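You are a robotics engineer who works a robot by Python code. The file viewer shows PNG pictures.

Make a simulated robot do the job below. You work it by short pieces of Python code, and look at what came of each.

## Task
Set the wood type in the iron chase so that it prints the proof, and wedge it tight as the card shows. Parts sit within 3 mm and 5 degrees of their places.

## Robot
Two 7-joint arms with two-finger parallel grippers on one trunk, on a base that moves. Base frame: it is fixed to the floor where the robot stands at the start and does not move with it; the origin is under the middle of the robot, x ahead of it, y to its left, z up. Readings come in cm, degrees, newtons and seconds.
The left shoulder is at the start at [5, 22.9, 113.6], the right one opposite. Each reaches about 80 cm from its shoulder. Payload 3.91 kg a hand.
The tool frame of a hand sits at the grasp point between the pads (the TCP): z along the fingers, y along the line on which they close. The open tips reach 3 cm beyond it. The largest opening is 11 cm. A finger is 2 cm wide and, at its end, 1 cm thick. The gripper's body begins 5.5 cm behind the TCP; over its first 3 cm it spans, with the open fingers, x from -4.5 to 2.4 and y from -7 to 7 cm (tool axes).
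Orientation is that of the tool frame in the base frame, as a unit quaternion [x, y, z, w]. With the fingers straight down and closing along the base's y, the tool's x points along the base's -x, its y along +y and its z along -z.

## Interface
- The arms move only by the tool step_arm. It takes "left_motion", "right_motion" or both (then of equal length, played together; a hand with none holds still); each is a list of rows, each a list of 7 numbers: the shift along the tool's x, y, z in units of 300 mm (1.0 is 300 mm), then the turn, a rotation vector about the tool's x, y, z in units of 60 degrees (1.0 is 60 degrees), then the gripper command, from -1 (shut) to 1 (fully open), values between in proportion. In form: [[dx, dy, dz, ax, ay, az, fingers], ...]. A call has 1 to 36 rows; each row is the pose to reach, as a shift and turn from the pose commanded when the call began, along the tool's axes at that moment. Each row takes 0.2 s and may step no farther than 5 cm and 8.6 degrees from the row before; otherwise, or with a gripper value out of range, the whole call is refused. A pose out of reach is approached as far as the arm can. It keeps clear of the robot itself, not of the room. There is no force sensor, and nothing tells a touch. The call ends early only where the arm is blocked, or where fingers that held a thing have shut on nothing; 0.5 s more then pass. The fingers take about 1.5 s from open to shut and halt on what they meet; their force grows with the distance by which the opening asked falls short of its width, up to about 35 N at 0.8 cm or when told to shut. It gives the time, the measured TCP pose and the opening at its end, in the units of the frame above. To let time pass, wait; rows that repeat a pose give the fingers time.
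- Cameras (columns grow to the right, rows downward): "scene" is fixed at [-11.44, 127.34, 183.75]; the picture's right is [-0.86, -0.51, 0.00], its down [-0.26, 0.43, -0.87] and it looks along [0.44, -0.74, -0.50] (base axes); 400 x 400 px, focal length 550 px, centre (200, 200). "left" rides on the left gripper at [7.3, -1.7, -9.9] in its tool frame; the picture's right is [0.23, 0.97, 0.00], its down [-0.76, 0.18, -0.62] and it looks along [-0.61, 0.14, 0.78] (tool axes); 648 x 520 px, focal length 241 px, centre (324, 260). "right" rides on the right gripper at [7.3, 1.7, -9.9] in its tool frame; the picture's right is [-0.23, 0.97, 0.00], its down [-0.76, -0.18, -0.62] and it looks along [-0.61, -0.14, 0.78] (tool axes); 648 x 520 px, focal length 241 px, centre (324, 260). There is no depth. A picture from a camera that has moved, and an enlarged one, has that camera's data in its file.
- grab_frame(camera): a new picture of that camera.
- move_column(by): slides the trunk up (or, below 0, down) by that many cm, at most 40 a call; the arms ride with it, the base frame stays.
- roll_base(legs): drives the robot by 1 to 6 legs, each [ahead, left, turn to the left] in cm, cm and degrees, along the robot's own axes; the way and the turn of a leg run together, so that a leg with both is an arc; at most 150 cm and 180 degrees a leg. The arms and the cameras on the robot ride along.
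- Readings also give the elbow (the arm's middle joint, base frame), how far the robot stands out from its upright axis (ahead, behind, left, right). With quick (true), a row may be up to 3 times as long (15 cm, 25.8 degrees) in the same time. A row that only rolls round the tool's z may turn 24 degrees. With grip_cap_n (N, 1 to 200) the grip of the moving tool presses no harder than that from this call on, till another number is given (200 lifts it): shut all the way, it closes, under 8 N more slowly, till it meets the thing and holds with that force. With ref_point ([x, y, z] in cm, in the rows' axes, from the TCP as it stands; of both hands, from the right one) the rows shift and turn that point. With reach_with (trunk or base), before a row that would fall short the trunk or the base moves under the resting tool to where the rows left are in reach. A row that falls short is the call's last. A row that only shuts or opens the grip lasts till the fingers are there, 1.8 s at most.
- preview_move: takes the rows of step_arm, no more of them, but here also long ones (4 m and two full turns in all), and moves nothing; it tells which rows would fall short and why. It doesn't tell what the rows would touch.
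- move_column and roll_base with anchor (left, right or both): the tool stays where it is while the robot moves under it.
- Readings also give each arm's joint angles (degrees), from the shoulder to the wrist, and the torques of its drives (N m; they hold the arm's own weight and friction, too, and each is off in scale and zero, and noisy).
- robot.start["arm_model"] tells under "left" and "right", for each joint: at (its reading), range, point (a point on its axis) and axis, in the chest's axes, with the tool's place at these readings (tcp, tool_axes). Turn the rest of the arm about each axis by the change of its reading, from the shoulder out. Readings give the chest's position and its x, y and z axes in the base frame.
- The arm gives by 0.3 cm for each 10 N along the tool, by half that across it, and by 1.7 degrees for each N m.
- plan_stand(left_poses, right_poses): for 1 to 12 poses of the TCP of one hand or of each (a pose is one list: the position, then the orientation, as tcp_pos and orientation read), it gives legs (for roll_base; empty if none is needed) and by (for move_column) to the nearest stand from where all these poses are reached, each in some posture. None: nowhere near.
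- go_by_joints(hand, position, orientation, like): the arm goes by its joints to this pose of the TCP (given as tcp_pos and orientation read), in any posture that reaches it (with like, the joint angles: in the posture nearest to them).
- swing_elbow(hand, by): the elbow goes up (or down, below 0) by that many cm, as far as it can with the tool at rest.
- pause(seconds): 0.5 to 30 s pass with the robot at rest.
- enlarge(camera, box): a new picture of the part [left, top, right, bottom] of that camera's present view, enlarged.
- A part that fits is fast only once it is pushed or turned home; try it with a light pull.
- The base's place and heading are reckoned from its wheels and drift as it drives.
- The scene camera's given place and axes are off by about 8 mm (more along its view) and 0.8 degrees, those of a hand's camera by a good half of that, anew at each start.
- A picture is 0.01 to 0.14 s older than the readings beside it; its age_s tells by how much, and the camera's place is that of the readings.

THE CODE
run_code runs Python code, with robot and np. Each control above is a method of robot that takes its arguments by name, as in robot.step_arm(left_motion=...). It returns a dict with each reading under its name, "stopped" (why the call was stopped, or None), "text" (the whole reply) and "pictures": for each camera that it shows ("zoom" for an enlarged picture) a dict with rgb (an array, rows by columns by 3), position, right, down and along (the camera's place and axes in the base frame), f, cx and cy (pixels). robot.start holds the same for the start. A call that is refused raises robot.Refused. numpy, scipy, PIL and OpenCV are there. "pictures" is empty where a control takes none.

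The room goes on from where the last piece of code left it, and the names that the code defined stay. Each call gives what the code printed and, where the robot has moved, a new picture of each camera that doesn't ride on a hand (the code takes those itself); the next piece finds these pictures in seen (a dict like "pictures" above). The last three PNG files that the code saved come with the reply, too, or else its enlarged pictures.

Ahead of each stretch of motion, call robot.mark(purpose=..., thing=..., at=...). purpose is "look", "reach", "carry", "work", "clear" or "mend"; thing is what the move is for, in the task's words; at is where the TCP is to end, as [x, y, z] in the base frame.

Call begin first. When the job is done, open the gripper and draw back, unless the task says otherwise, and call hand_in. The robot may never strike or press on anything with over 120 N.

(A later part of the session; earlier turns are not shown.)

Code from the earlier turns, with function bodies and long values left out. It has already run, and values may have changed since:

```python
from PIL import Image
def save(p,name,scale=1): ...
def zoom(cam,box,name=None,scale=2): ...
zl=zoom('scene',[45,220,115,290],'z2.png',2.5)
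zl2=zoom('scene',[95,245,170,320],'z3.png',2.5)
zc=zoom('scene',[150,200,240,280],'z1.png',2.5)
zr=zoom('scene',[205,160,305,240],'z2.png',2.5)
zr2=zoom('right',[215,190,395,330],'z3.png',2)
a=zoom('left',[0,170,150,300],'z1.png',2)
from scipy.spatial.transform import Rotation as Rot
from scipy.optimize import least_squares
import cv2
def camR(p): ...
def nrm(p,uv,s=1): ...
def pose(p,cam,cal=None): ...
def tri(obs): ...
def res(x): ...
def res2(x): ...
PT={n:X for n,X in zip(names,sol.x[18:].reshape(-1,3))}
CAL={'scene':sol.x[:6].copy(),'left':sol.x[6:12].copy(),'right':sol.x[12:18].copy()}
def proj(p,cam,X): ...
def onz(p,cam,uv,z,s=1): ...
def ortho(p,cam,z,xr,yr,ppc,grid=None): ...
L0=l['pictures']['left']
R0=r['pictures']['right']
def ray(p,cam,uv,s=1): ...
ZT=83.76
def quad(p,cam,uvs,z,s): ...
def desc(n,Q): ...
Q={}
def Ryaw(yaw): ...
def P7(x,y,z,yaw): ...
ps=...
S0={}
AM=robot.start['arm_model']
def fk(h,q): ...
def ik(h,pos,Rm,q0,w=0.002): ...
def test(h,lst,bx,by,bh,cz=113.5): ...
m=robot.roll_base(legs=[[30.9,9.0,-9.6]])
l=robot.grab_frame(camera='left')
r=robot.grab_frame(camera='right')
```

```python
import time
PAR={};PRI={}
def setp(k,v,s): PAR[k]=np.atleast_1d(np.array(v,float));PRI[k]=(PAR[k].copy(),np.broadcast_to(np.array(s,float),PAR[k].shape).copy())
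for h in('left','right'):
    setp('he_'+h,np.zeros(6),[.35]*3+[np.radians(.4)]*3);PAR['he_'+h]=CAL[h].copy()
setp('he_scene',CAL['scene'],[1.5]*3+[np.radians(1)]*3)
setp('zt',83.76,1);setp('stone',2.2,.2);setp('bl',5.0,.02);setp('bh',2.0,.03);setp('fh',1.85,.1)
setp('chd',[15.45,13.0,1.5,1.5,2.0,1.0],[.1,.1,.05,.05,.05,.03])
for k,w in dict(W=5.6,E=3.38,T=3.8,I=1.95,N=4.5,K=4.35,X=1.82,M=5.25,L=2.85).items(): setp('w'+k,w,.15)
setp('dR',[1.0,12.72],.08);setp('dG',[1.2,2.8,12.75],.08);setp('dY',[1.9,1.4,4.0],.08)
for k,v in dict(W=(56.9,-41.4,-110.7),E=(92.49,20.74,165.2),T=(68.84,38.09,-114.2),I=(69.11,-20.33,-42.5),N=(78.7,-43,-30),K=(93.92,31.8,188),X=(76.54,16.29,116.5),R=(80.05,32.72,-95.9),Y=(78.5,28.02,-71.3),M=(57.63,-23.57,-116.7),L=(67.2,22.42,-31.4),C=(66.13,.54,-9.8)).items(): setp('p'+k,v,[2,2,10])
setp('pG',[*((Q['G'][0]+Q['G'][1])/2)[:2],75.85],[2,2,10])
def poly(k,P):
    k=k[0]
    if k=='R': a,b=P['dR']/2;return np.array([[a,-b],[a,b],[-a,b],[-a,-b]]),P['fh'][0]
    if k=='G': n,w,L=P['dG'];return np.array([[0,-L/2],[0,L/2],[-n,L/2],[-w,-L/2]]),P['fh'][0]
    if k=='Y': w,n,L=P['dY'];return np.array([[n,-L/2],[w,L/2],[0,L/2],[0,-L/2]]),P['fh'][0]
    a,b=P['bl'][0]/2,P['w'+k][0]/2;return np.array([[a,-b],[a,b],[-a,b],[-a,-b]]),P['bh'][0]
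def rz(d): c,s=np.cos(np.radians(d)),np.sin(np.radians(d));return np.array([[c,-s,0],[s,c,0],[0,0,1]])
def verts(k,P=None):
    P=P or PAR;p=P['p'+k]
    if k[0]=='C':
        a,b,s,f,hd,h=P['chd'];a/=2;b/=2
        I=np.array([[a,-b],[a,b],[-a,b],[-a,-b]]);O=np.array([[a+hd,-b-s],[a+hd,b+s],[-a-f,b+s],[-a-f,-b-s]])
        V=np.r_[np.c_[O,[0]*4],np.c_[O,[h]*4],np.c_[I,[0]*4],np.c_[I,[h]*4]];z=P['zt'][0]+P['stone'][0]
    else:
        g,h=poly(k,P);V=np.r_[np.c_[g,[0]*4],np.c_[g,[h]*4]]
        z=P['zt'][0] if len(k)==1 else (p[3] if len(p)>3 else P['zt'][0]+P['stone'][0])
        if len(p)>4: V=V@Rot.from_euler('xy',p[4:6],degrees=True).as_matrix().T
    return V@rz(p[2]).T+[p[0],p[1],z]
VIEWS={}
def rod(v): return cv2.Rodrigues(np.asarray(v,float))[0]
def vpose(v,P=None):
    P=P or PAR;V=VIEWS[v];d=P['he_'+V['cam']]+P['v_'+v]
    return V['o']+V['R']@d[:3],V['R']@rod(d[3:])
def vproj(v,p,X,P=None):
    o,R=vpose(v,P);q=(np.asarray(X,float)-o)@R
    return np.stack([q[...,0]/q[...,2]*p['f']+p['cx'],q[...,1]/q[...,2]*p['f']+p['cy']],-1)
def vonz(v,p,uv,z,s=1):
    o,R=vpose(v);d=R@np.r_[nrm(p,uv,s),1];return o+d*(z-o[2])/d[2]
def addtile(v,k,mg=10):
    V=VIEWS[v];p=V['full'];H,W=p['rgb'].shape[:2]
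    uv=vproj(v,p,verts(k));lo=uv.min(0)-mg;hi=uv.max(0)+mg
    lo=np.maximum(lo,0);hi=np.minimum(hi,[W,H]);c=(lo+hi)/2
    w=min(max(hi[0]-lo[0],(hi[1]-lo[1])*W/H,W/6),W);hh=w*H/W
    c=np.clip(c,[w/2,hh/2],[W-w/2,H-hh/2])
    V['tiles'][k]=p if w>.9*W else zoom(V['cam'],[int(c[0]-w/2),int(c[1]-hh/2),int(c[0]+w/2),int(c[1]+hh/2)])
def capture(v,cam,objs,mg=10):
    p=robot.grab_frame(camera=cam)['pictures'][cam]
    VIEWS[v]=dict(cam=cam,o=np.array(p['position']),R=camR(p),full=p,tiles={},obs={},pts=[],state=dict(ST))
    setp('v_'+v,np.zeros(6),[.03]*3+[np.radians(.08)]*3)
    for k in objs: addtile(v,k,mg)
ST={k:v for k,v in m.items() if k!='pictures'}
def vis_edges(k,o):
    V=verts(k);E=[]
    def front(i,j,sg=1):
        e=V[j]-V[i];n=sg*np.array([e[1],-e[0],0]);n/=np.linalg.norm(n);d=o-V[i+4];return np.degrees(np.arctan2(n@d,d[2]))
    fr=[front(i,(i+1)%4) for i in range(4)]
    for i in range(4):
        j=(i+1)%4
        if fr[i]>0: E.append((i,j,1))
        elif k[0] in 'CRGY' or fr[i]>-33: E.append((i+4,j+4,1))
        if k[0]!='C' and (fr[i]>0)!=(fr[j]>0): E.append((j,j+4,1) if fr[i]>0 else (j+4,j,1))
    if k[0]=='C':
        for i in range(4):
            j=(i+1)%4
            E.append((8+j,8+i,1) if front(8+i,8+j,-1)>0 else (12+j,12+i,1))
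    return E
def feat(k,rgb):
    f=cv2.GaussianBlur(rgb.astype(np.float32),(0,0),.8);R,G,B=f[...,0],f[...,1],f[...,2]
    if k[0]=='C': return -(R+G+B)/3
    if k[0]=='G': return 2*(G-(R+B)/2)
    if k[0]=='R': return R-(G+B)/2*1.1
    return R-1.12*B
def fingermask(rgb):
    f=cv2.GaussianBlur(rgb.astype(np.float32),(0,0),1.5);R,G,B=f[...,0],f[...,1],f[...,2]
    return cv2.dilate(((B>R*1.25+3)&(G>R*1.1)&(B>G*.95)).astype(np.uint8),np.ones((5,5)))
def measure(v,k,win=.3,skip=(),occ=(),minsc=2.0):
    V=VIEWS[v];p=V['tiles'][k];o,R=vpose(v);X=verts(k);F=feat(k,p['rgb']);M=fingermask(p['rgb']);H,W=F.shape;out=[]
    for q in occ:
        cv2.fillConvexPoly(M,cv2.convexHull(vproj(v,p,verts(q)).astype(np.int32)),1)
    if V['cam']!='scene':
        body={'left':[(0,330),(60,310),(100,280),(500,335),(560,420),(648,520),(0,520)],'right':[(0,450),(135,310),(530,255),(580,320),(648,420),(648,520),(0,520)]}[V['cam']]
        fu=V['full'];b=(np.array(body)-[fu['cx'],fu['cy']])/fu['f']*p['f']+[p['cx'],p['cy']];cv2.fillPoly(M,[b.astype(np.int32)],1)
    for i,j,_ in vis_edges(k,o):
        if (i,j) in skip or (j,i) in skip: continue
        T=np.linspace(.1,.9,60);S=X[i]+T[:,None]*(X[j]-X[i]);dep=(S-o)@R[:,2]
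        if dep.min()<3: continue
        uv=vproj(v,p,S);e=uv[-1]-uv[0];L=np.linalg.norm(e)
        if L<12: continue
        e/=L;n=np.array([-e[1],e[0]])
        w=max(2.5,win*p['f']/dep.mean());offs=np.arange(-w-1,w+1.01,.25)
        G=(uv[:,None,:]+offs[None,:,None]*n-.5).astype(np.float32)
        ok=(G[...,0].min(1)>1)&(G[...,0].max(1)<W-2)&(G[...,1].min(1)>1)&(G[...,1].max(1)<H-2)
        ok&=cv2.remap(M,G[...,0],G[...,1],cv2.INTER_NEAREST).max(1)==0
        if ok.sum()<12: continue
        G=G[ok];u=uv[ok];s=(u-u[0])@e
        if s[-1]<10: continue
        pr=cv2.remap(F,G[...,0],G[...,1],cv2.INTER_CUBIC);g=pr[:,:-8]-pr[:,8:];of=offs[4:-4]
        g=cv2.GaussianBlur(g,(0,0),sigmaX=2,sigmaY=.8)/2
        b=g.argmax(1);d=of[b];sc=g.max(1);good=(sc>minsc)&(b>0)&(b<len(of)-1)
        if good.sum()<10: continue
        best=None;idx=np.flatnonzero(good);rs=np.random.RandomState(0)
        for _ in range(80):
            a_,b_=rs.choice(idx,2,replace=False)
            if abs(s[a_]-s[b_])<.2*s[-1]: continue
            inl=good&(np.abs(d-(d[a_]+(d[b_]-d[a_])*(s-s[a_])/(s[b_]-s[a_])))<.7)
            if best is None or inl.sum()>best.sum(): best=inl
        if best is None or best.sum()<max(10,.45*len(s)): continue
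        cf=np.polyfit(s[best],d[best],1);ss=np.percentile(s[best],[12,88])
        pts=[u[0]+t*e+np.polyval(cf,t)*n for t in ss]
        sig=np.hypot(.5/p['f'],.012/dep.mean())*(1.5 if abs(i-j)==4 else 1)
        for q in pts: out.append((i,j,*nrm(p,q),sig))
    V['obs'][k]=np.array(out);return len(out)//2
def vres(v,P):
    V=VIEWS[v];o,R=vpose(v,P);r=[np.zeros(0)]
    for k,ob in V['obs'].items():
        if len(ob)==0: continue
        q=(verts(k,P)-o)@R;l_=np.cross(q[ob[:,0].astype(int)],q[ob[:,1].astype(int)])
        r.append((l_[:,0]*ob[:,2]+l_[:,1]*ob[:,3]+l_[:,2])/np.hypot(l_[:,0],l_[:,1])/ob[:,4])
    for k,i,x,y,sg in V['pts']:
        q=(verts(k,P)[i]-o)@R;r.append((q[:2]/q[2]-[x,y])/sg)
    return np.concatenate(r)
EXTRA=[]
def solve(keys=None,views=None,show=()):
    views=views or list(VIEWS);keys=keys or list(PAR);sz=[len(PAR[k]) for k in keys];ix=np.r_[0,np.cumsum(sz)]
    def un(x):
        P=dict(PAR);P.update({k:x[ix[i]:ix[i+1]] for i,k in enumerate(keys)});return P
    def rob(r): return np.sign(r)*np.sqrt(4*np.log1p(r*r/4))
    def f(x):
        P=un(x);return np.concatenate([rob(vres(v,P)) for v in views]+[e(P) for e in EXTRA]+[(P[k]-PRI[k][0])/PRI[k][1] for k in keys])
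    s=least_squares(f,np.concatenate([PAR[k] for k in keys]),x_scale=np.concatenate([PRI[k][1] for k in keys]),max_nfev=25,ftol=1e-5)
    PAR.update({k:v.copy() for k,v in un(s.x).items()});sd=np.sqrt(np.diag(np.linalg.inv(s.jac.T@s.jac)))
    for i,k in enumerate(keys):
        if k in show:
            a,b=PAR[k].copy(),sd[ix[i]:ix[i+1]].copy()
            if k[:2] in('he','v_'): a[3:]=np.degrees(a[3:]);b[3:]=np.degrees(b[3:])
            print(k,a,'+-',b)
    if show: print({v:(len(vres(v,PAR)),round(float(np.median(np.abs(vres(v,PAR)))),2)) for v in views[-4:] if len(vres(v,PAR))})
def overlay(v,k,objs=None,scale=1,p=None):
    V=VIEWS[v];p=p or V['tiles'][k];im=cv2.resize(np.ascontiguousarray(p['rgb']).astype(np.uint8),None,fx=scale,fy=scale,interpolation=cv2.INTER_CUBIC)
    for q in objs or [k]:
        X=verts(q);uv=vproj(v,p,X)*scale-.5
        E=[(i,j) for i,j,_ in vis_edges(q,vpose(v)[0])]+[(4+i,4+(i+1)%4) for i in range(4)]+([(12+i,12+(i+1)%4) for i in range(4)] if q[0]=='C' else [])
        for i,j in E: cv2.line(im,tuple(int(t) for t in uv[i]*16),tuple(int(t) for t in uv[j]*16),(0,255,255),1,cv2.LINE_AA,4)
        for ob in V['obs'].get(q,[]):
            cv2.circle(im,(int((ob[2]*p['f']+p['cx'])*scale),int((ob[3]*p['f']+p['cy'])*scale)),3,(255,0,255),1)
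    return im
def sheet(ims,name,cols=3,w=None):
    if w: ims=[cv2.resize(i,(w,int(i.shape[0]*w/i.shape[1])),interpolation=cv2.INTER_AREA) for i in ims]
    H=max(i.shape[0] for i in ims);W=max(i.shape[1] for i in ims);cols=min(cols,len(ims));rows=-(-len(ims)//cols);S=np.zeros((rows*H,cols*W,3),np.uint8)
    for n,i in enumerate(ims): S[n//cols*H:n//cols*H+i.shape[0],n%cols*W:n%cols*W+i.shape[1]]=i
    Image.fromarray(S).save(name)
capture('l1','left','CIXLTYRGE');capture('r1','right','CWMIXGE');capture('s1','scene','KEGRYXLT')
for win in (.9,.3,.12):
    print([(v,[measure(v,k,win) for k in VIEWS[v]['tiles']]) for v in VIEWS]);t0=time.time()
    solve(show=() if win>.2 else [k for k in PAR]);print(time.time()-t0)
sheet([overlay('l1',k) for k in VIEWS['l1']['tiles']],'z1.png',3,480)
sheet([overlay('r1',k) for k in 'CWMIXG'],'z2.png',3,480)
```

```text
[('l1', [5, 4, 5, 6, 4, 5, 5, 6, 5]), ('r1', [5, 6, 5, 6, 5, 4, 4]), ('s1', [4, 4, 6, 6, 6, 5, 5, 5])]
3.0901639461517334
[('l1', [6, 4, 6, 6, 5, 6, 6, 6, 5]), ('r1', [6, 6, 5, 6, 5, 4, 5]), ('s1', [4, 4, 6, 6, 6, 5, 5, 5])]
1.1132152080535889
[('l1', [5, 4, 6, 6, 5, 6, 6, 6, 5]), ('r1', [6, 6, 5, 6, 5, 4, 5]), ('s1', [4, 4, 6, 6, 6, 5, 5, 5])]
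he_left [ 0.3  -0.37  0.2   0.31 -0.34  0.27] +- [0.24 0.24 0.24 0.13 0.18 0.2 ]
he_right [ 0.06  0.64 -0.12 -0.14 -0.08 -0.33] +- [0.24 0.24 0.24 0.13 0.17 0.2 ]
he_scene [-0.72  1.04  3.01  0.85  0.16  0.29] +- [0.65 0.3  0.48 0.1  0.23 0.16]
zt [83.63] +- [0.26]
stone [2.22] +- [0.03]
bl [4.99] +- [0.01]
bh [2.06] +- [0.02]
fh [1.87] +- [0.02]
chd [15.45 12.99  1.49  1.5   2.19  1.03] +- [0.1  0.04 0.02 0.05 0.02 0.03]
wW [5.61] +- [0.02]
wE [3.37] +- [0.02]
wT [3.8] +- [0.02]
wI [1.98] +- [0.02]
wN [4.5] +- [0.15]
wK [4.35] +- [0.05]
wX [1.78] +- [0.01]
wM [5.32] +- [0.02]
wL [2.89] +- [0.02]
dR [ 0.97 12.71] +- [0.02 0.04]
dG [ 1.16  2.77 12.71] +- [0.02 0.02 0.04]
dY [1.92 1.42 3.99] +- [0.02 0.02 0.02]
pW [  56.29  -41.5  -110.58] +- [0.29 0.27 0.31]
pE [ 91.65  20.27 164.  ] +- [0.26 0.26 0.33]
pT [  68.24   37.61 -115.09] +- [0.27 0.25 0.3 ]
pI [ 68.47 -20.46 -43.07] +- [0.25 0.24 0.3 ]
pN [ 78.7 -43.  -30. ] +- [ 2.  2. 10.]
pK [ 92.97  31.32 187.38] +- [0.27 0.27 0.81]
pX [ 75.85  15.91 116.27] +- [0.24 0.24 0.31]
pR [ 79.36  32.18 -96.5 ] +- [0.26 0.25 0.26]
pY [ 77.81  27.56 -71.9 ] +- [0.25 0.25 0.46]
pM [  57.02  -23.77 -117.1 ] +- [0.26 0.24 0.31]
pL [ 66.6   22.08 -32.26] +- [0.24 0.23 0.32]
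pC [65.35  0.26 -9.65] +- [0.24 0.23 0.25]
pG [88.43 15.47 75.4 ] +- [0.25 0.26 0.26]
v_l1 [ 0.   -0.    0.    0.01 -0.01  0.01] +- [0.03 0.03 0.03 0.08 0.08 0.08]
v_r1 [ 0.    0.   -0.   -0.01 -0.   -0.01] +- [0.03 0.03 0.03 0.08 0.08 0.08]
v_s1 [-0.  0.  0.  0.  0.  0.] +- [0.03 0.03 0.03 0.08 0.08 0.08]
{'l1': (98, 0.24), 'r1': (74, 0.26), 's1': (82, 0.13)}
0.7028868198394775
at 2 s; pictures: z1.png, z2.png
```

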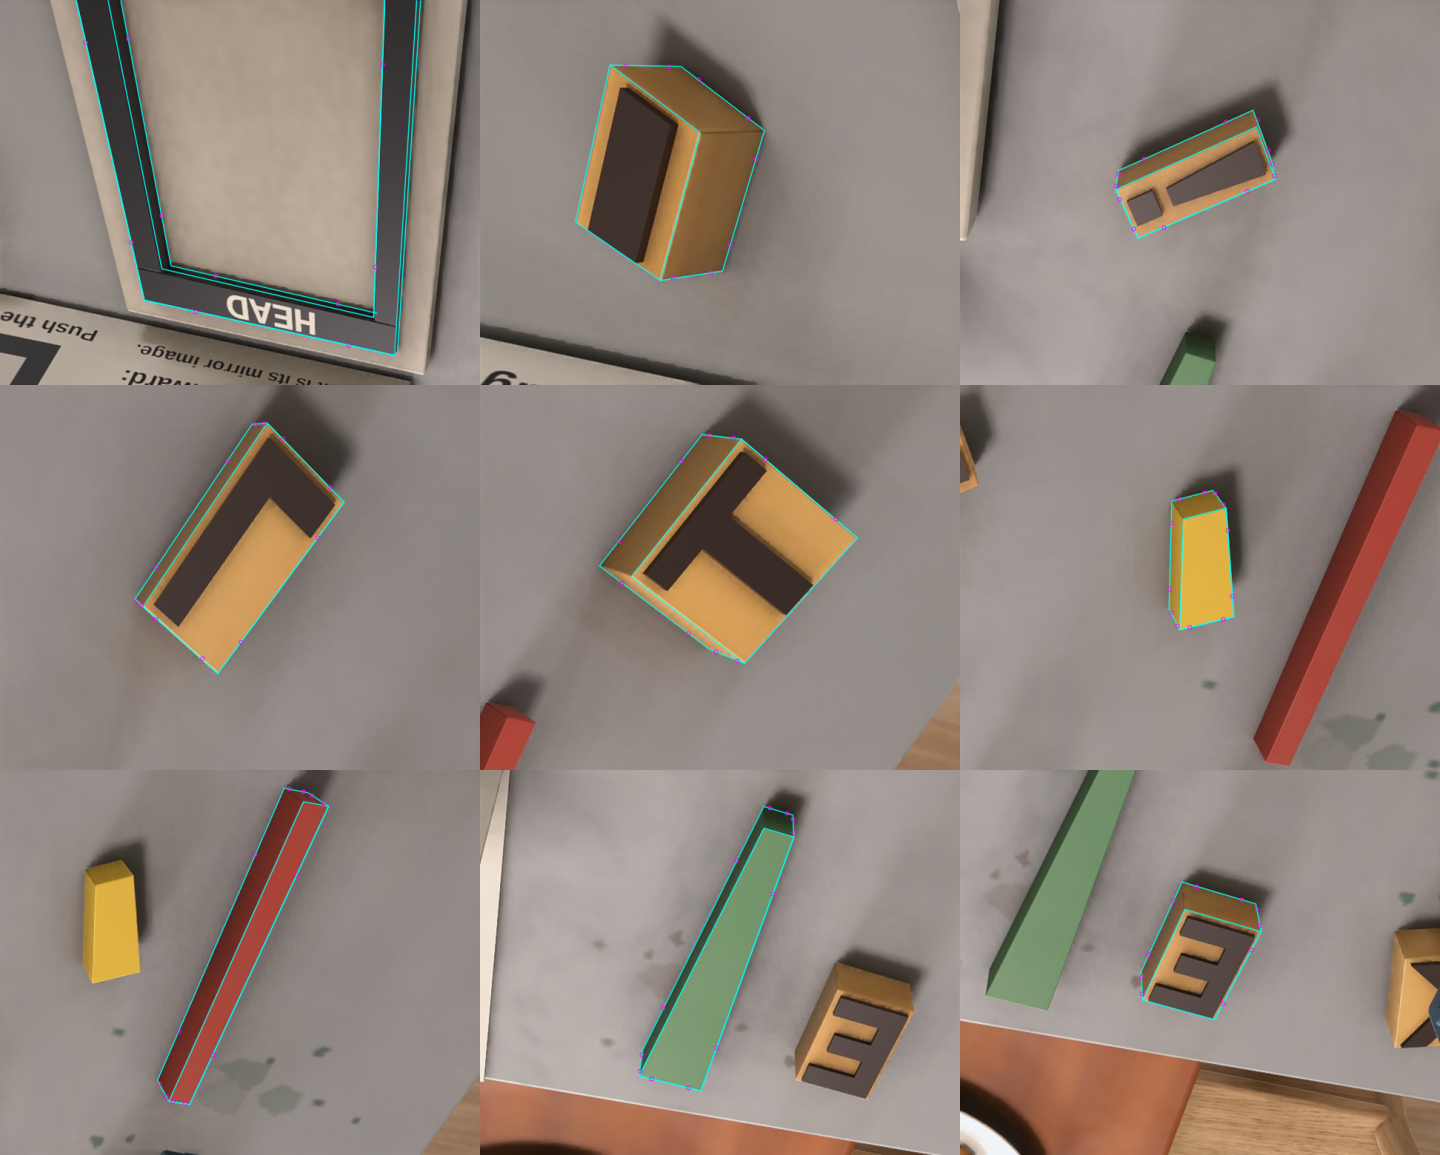

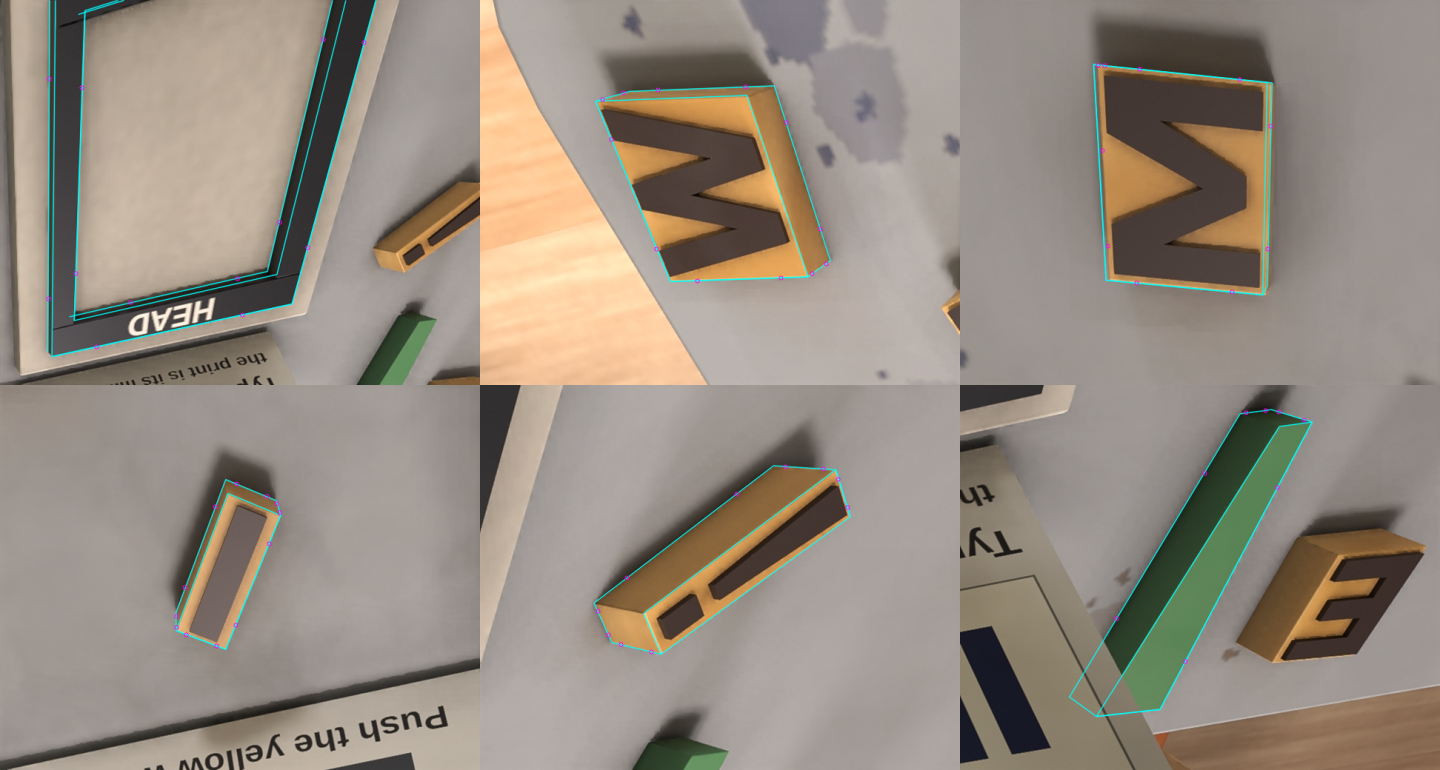

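```python
VIEWS['s1']['tiles']['C']=S0['ch'];print(measure('s1','C',.3));solve(show=['chd','pC','stone'])
def tcp_pose(h,st=None):
    st=st or ST;return np.array(st[h+'_tcp_pos']),Rot.from_quat(st[h+'_orientation']).as_matrix()
NOM={}
for h,v in(('left','l1'),('right','r1')):
    t,R=tcp_pose(h);V=VIEWS[v];NOM[h]=(R.T@(V['o']-t),R.T@V['R']);print(h,np.round(NOM[h][0],3).tolist(),np.round(NOM[h][1].T,4).tolist())
    t,R=tcp_pose(h,robot.start);p={'left':L0,'right':R0}[h];print(h,np.round(R.T@(p['position']-t),3).tolist(),np.round((R.T@camR(p)).T,4).tolist())
def tproj(h,p,X,P=None):
    P=P or PAR;d=P['he_'+h];o=NOM[h][0]+NOM[h][1]@d[:3];R=NOM[h][1]@rod(d[3:]);q=(np.asarray(X,float)-o)@R
    return np.stack([q[...,0]/q[...,2]*p['f']+p['cx'],q[...,1]/q[...,2]*p['f']+p['cy']],-1)
FT={}
def fingertiles(h,v,draw=True):
    w=ST[h+'_width'];ims=[]
    for sg in(-1,1):
        c=tproj(h,VIEWS[v]['full'],[0,sg*w/2,2.6])
        p=zoom(h,[int(c[0]-54),int(c[1]-43),int(c[0]+54),int(c[1]+43)]);FT[v,sg]=(h,p,w)
        im=np.ascontiguousarray(np.clip((p['rgb']/255.)**.7*255,0,255).astype(np.uint8))
        if draw:
            for X in([1,sg*w/2,3],[-1,sg*w/2,3],[1,sg*w/2,2],[-1,sg*w/2,2],[1,sg*(w/2+1),3],[1,sg*(w/2+1),2]):
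                cv2.circle(im,tuple(int(t) for t in tproj(h,p,X)),3,(255,0,0),1)
        ims.append(im)
    return ims
sheet(fingertiles('left','l1')+fingertiles('right','r1'),'z1.png',2)
```

```text
8
stone [2.18] +- [0.03]
chd [15.59 12.99  1.48  1.58  2.19  1.05] +- [0.06 0.04 0.02 0.05 0.02 0.02]
pC [65.25  0.28 -9.65] +- [0.23 0.23 0.24]
{'l1': (98, 0.24), 'r1': (74, 0.27), 's1': (98, 0.22)}
left [7.197, -1.64, -9.875] [[0.2268, 0.9739, -0.0002], [-0.7629, 0.1775, -0.6217], [-0.6054, 0.1412, 0.7833]]
left [7.24, -1.73, -10.005] [[0.2275, 0.9738, 0.0006], [-0.7622, 0.1785, -0.6223], [-0.6061, 0.1412, 0.7828]]
right [7.388, 1.772, -9.694] [[-0.2244, 0.9745, 0.0014], [-0.7634, -0.1749, -0.6217], [-0.6056, -0.1406, 0.7832]]
right [7.38, 1.8, -9.78] [[-0.2262, 0.9741, -0.0011], [-0.7613, -0.1775, -0.6236], [-0.6077, -0.1402, 0.7817]]
at 2 s; pictures: z1.png
```

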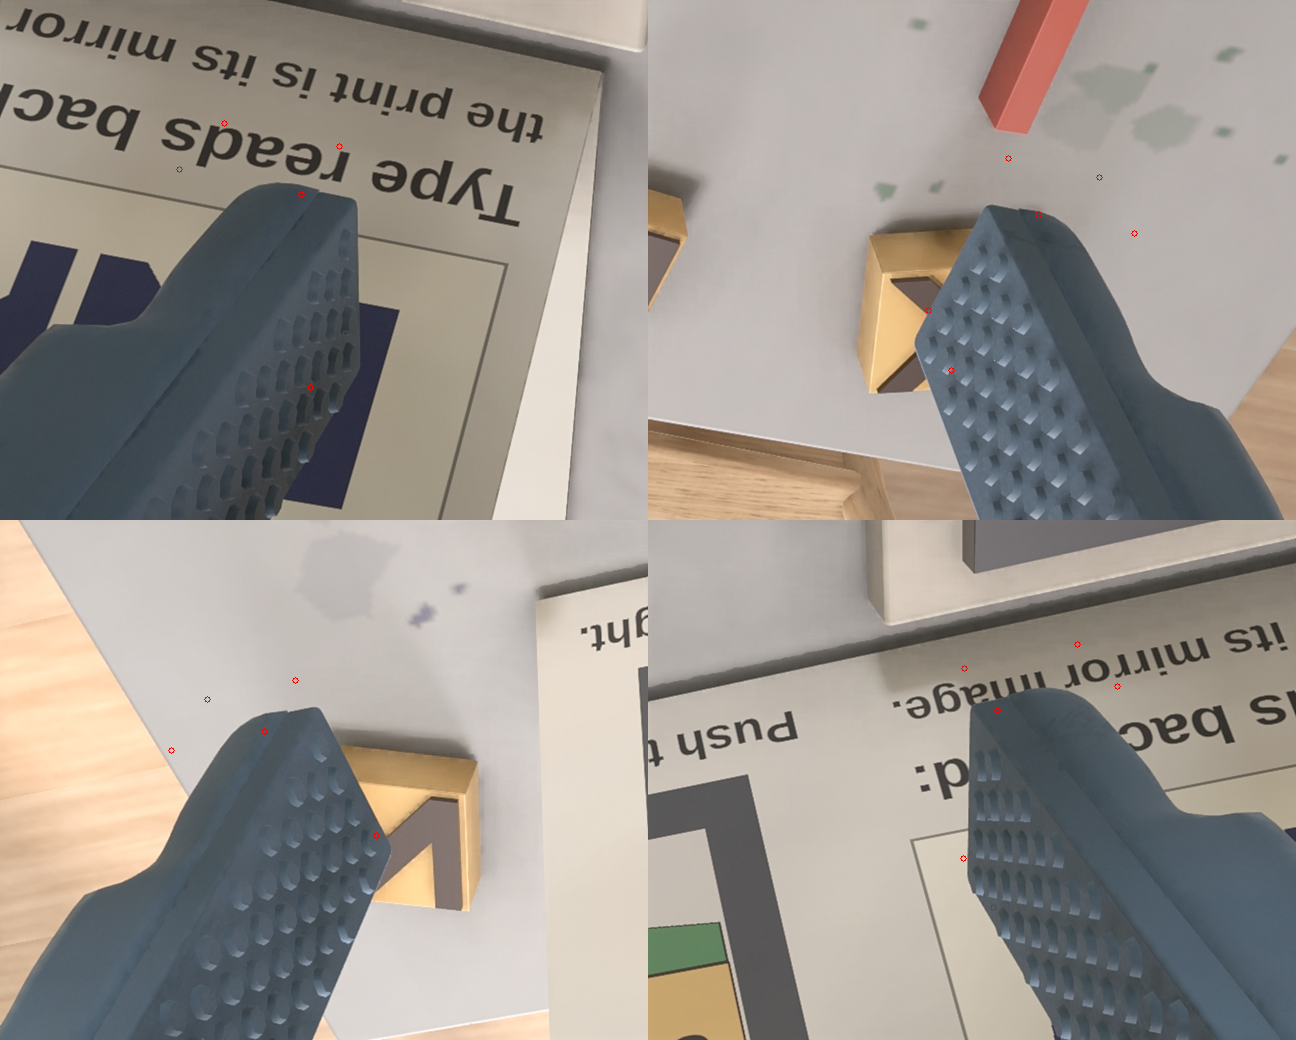

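```python
for h,sg in(('left',1),('right',-1)):
    M=np.array([[.2262*sg,.9741,0],[-.7624,.1771*sg,-.6223],[-.6062,.1408*sg,.7827]]).T;u_,s_,vt=np.linalg.svd(M)
    NOM[h]=(np.array([7.3,-1.72*sg,-9.87]),u_@vt)
def fuse(v):
    V=VIEWS[v];h=V['cam']
    if h=='scene': setp('v_'+v,np.zeros(6),[.001]*3+[1e-5]*3);return
    t,R=tcp_pose(h,V['state']);o2=t+R@NOM[h][0];R2=R@NOM[h][1];o1=np.array(V['full']['position']);R1=camR(V['full'])
    V['o']=(o1+o2)/2;V['R']=R1@rod(Rot.from_matrix(R1.T@R2).as_rotvec()/2)
    setp('v_'+v,np.zeros(6),[.045]*3+[np.radians(.08)]*3)
for v in VIEWS: fuse(v)
_cap=capture
def capture(v,cam,objs,mg=10):
    _cap(v,cam,[],mg);fuse(v)
    for k in objs: addtile(v,k,mg)
FOBS=[(('l1',-1),1,(357,200)),(('l1',-1),-1,(361,365)),(('l1',1),1,(340,205)),(('l1',1),-1,(266,343)),
      (('r1',-1),1,(320,187)),(('r1',-1),-1,(392,329)),(('r1',1),1,(323,185)),(('r1',1),-1,(320,364))]
setp('fing',[.95,0,3.0],[.08,.05,.03])
def fres(P):
    r=[]
    for key,sx,uv in FOBS:
        h,p,w=FT[key];hw,ins,tz=P['fing'];r.append((tproj(h,p,[sx*hw,key[1]*(w/2+ins),tz],P)-uv)/2.5)
    return np.concatenate(r)
EXTRA[:]=[fres]
solve(show=['he_left','he_right','zt','stone','fing','pC','pW','bh']);print(fres(PAR))

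def yawof(R): return np.degrees(np.arctan2(-R[1,0],-R[0,0]))
CMD={}
for h in('left','right'):
    t,R=tcp_pose(h);CMD[h]=dict(p=t,R=R,yaw=yawof(R),w=11.0)
def gcmd(w): return float(np.clip(w/5.5-1,-1,1))
def plan(h,wps,n=None,vs=4.0,va=8.2,ease=True):
    # wps: (x,y,z,yaw,opening); corners are rounded
    c=CMD[h];A=np.array([[*c['p'],c['yaw'],c['w']]]+[list(w) for w in wps],float)
    if len(A)>2:
        B=[A[0]]
        for i in range(1,len(A)-1):
            l0=np.linalg.norm(A[i,:3]-A[i-1,:3])+1e-6;l1=np.linalg.norm(A[i+1,:3]-A[i,:3])+1e-6;rr=min(l0*.45,l1*.45,5)
            a=A[i]+(A[i-1]-A[i])*rr/l0;b=A[i]+(A[i+1]-A[i])*rr/l1
            B+=[(1-t)**2*a+2*t*(1-t)*A[i]+t*t*b for t in np.linspace(0,1,9)]
        A=np.array(B+[A[-1]])
    d=np.diff(A,axis=0);T=np.r_[0,np.cumsum(np.maximum(np.maximum(np.linalg.norm(d[:,:3],axis=1)/vs,np.abs(d[:,3])/va),1e-4))]
    if ease:
        k=n or max(2,int(np.ceil(T[-1]+.95)));st=np.ones(k);st[0]=.55;st[-1]=.5
    else:
        k=n or max(1,int(np.ceil(T[-1])));st=np.ones(k)
    ts=np.cumsum(st)/st.sum()*T[-1]
    return np.stack([np.interp(ts,T,A[:,j]) for j in range(5)],1)
def torows(h,S):
    c=CMD[h];rows=[];prev=np.zeros(3)
    for s in S:
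        R=Ryaw(s[3]).as_matrix();rv=Rot.from_matrix(c['R'].T@R).as_rotvec();a=np.linalg.norm(rv)
        if a>1e-6:
            alt=rv*(a-2*np.pi)/a
            if np.linalg.norm(alt-prev)<np.linalg.norm(rv-prev): rv=alt
        prev=rv;rows.append([float(x) for x in(*(c['R'].T@(s[:3]-c['p'])/30),*(np.degrees(rv)/60),gcmd(s[4]))])
    return rows
S=plan('right',[(56.3,-41.5,94,-200.6,7.5)]);print(len(S))
print(robot.preview_move(right_motion=torows('right',S))['text'])
```

```text
he_left [ 0.34 -0.66 -0.13  0.35 -0.16  0.02] +- [0.03 0.04 0.12 0.12 0.11 0.08]
he_right [-0.08  0.24 -0.24 -0.07  0.15 -0.6 ] +- [0.03 0.04 0.12 0.12 0.1  0.09]
zt [83.74] +- [0.14]
stone [2.18] +- [0.02]
bh [2.05] +- [0.01]
pW [  56.08  -41.37 -110.28] +- [0.09 0.1  0.22]
pC [64.8   0.3  -9.37] +- [0.08 0.04 0.11]
fing [ 0.95 -0.02  3.  ] +- [0.01 0.04 0.03]
{'l1': (98, 0.24), 'r1': (74, 0.3), 's1': (98, 0.2)}
[-0.09 -0.13 -0.45  1.24  0.2  -0.25  0.33 -0.55 -0.1   0.    0.5   0.5  -0.27  0.33 -0.14 -1.35]
25
every row is in reach
at 2 s; pictures: scene
```

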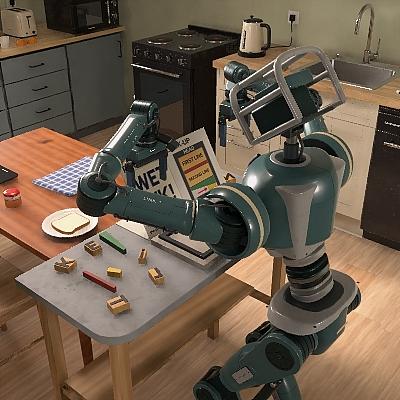

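```python
LOG=[]
def go(SL=None,SR=None,**kw):
    a={};n=max(len(s) for s in(SL,SR) if s is not None);SS={}
    for h,S in(('left',SL),('right',SR)):
        if S is None: continue
        S=np.array(S,float);S=np.r_[S,np.repeat(S[-1:],n-len(S),0)];SS[h]=S;a[h+'_motion']=torows(h,S)
    m=robot.step_arm(**a,**kw);ST.update({k:v for k,v in m.items() if k!='pictures'})
    for h,S in SS.items():
        s=S[-1];CMD[h]=dict(p=s[:3].copy(),R=Ryaw(s[3]).as_matrix(),yaw=s[3],w=s[4])
    print('t',m['time_s'],'rows',n,'stopped',m['stopped'],'chest',m['chest position'])
    for h in('left','right'):
        t,R=tcp_pose(h);print(h,t,'err',t-CMD[h]['p'],'rot',np.degrees(Rot.from_matrix(R@CMD[h]['R'].T).as_rotvec()),'w',ST[h+'_width'],'q',np.round(ST[h+'_joint angles']).astype(int).tolist())
    if m['stopped']: print(m['text'])
    LOG.append((dict(ST),{h:dict(CMD[h]) for h in CMD}));return m
def plan2(wl,wr,**kw):
    n=max(len(plan('left',wl,**kw)),len(plan('right',wr,**kw)));return plan('left',wl,n=n,**kw),plan('right',wr,n=n,**kw)
for h in CMD: CMD[h]['R']=Ryaw(CMD[h]['yaw']).as_matrix()
pW,pE=PAR['pW'],PAR['pE'];print(pE)
SL,SR=plan2([(pE[0],pE[1],93,pE[2]+90,7.2)],[(pW[0],pW[1],93,pW[2]-90,7.2)],va=8.5)
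print(len(SL),robot.preview_move(left_motion=torows('left',SL),right_motion=torows('right',SR))['text'])
robot.mark(purpose='reach',thing='wood type W and E',at=[float(pW[0]),float(pW[1]),88.0])
m=go(SL,SR)
capture('l2','left','EGKXYRC',20);capture('r2','right','WM',20)
sheet([VIEWS['l2']['full']['rgb'],VIEWS['r2']['full']['rgb'],overlay('l2','E'),overlay('r2','W')],'z1.png',2)
```

```text
[ 91.04  20.38 164.26]
32 every row is in reach
t 9.2 rows 32 stopped None chest [31.69, 5.94, 113.47]
left [91.23 20.45 92.9 ] err [ 0.19  0.07 -0.1 ] rot [ 0.04  0.32 -0.11] w 7.25 q [101, 36, -112, 73, -77, 78, 118]
right [ 56.1  -41.28  93.05] err [0.02 0.09 0.05] rot [-0.13 -0.09 -0.11] w 7.3 q [98, 95, -100, 121, -92, 88, 37]
at 9 s; pictures: scene, z1.png
```

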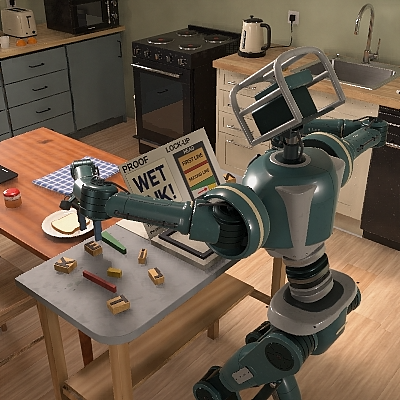

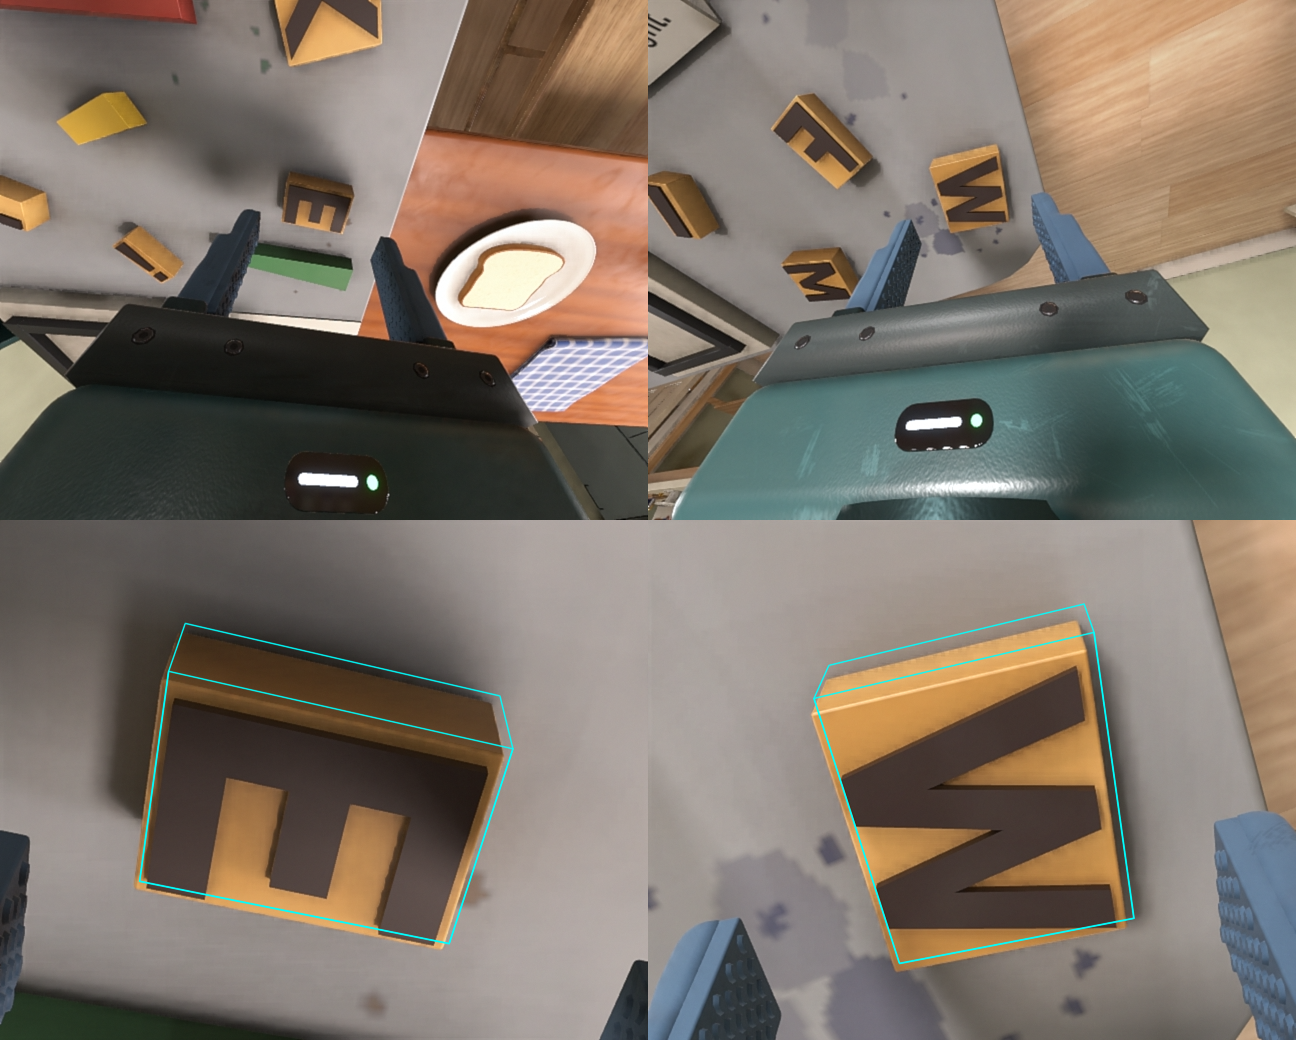

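```python
addtile('r2','I',15);addtile('l2','L',15);addtile('r2','C',5)
def fit(vs,wins=(.4,.15),show=(),occ={}):
    for n,win in enumerate(wins):
        c={v:{k:measure(v,k,win,occ=occ.get(k,())) for k in VIEWS[v]['tiles']} for v in vs}
        solve(show=show if n==len(wins)-1 else ())
    print(c)
fit(['l2','r2'],show=['he_left','he_right','zt','stone','fing','pC','pW','pE','bh','bl','v_l2','v_r2','v_l1','v_r1'])
sheet([overlay('l2',k) for k in 'EGKXYC']+[overlay('r2',k) for k in 'WIC'],'z1.png',3,440)
sheet(fingertiles('left','l2')+fingertiles('right','r2'),'z2.png',2)
```

```text
he_left [ 0.35 -0.62 -0.27  0.43 -0.18  0.08] +- [0.03 0.03 0.08 0.08 0.08 0.07]
he_right [-0.06  0.26 -0.4  -0.09  0.07 -0.56] +- [0.02 0.03 0.07 0.08 0.07 0.07]
zt [83.9] +- [0.06]
stone [2.18] +- [0.02]
bl [4.97] +- [0.01]
bh [2.05] +- [0.01]
pW [  55.97  -41.23 -110.36] +- [0.04 0.04 0.15]
pE [ 90.93  20.39 164.24] +- [0.04 0.05 0.18]
pC [64.71  0.35 -9.41] +- [0.04 0.03 0.09]
v_l1 [ 0.02 -0.04  0.05 -0.01 -0.    0.05] +- [0.04 0.04 0.03 0.06 0.06 0.05]
v_r1 [ 0.02 -0.    0.02 -0.    0.06  0.01] +- [0.04 0.04 0.04 0.07 0.06 0.05]
fing [0.96 0.04 3.  ] +- [0.01 0.03 0.03]
v_l2 [-0.01  0.   -0.02  0.05 -0.    0.03] +- [0.04 0.04 0.03 0.07 0.06 0.06]
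v_r2 [ 0.04  0.01 -0.07 -0.   -0.01  0.03] +- [0.04 0.04 0.04 0.07 0.06 0.06]
{'r1': (74, 0.33), 's1': (98, 0.23), 'l2': (62, 0.32), 'r2': (30, 0.29)}
{'l2': {'E': 6, 'G': 4, 'K': 5, 'X': 5, 'Y': 6, 'R': 2, 'C': 0, 'L': 3}, 'r2': {'W': 6, 'M': 3, 'I': 4, 'C': 2}}
at 9 s; pictures: z1.png, z2.png
```

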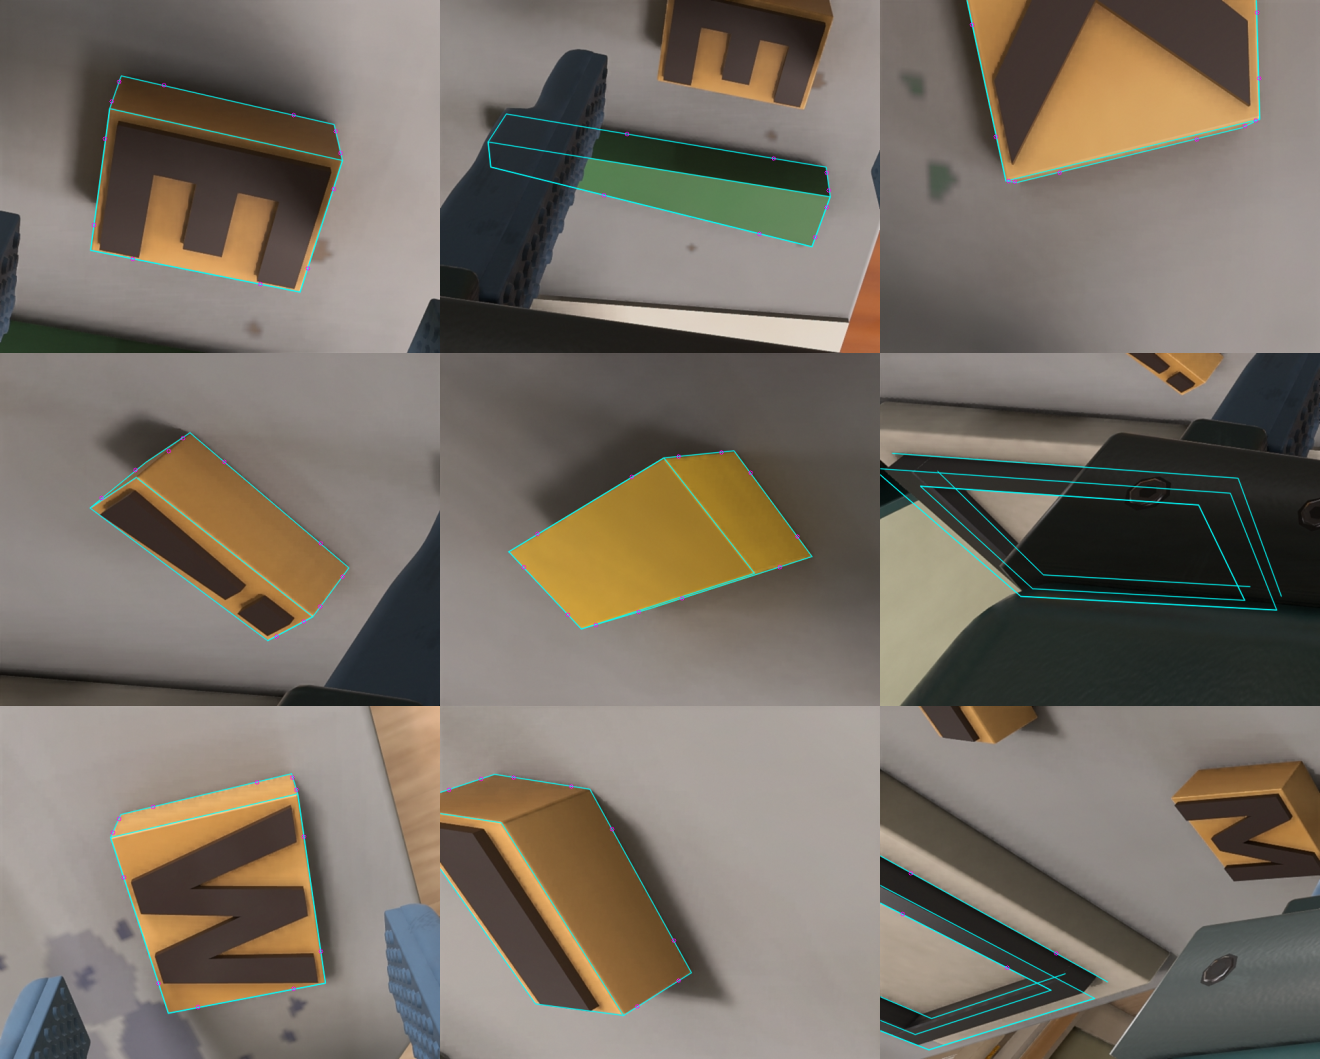

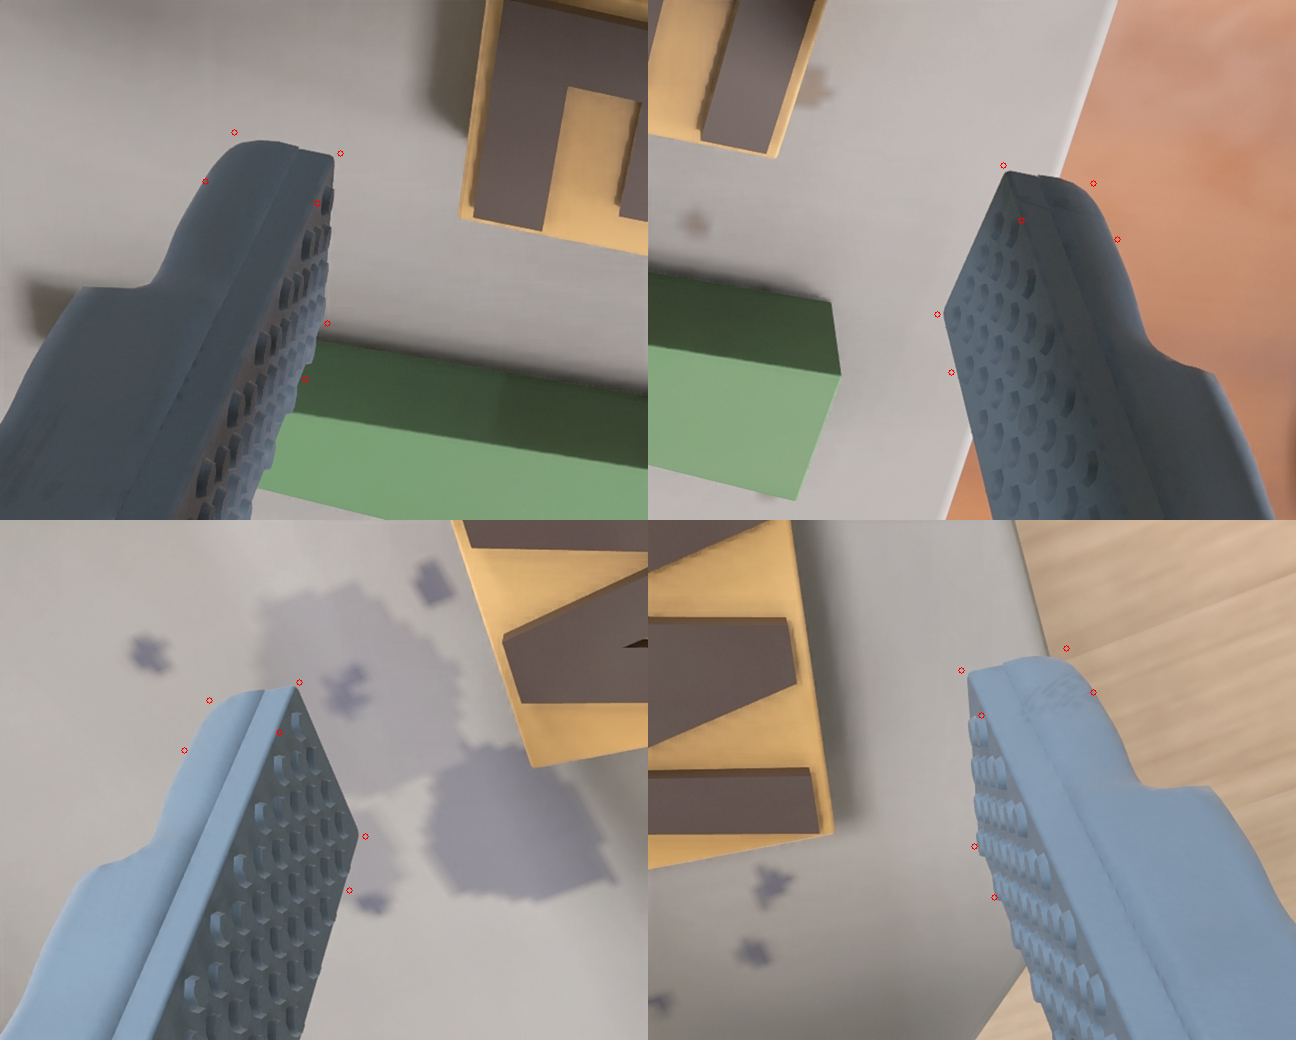

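```python
FOBS+=[(('l2',-1),1,(334,157)),(('l2',1),1,(359,170)),(('l2',1),-1,(295,314)),(('r2',-1),1,(297,166)),(('r2',-1),-1,(359,314)),(('r2',1),1,(319,153))]
solve(show=['zt','stone','fing','pC','pW','pE'])
def tcp_est(v):
    h=VIEWS[v]['cam'];o,R=vpose(v);d=PAR['he_'+h];oc=NOM[h][0]+NOM[h][1]@d[:3];Rc=NOM[h][1]@rod(d[3:])
    Rt=R@Rc.T;return o-Rt@oc,Rt
def sync(v,g=1.0):
    # take the best estimate of the true pose as the commanded one
    h=VIEWS[v]['cam'];t,R=tcp_est(v);c=CMD[h];dr=Rot.from_matrix(R@c['R'].T).as_rotvec()
    print('sync',h,t,t-c['p'],np.degrees(dr))
    c['p']=c['p']+g*(t-c['p']);c['R']=rod(g*dr)@c['R'];c['yaw']+=g*np.degrees(dr[2])
sync('l2');sync('r2')
ZG=PAR['zt'][0]+1.27+3
pW,pE=PAR['pW'],PAR['pE']
SL,SR=plan2([(pE[0],pE[1],ZG,pE[2]+90,7.2)],[(pW[0],pW[1],ZG,pW[2]-90,7.2)],vs=2)
def withgrip(S,w): return np.r_[S,[[*S[-1][:4],w]]]
robot.mark(purpose='reach',thing='wood type W and E',at=[float(pW[0]),float(pW[1]),float(ZG)])
m=go(withgrip(SL,0),withgrip(SR,0),grip_cap_n=16)
capture('l3','left','GXY',15);capture('r3','right','M',15)
for k in 'WE': setp('p'+k+'g',[*PAR['p'+k],PAR['zt'][0],0,0],[.5,.5,3,.3,2,2])
addtile('l3','Eg',15);addtile('r3','Wg',15)
fit(['l3','r3'],show=['zt','pWg','pEg'])
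print(tcp_est('l3')[0],tcp_est('r3')[0])
sheet([overlay('l3','Eg'),overlay('r3','Wg')],'z1.png',2)
```

```text
zt [83.92] +- [0.06]
stone [2.18] +- [0.02]
pW [  55.98  -41.24 -110.34] +- [0.04 0.04 0.15]
pE [ 90.93  20.4  164.26] +- [0.04 0.04 0.18]
pC [64.71  0.35 -9.39] +- [0.04 0.03 0.09]
fing [0.96 0.05 3.  ] +- [0.01 0.02 0.03]
{'r1': (74, 0.34), 's1': (98, 0.22), 'l2': (62, 0.33), 'r2': (30, 0.29)}
sync left [91.24 20.46 92.99] [ 0.2   0.07 -0.01] [ 0.    0.23 -0.09]
sync right [ 56.07 -41.35  92.97] [-0.    0.01 -0.03] [-0.04 -0.01 -0.17]
t 12.1 rows 5 stopped None chest [31.68, 5.95, 113.47]
left [90.83 20.33 88.17] err [-0.1  -0.07 -0.02] rot [-0.23 -0.46 -0.04] w 4.91 q [96, 36, -113, 74, -80, 73, 120]
right [ 55.94 -41.21  88.17] err [-0.04  0.03 -0.02] rot [0.   0.   0.19] w 4.95 q [92, 94, -104, 120, -97, 79, 37]
zt [83.94] +- [0.05]
pWg [  55.98  -41.18 -110.32   83.91    0.24   -0.01] +- [0.04 0.05 0.36 0.08 1.03 0.83]
pEg [ 90.89  20.41 163.96  83.93  -0.39  -0.73] +- [0.04 0.05 0.4  0.07 1.22 0.78]
{'l2': (62, 0.33), 'r2': (30, 0.29), 'l3': (30, 0.22), 'r3': (14, 0.1)}
{'l3': {'G': 2, 'X': 3, 'Y': 5, 'Eg': 5}, 'r3': {'M': 3, 'Wg': 4}}
[90.88 20.4  88.25] [ 55.99 -41.18  88.09]
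at 12 s; pictures: scene, z1.png
```

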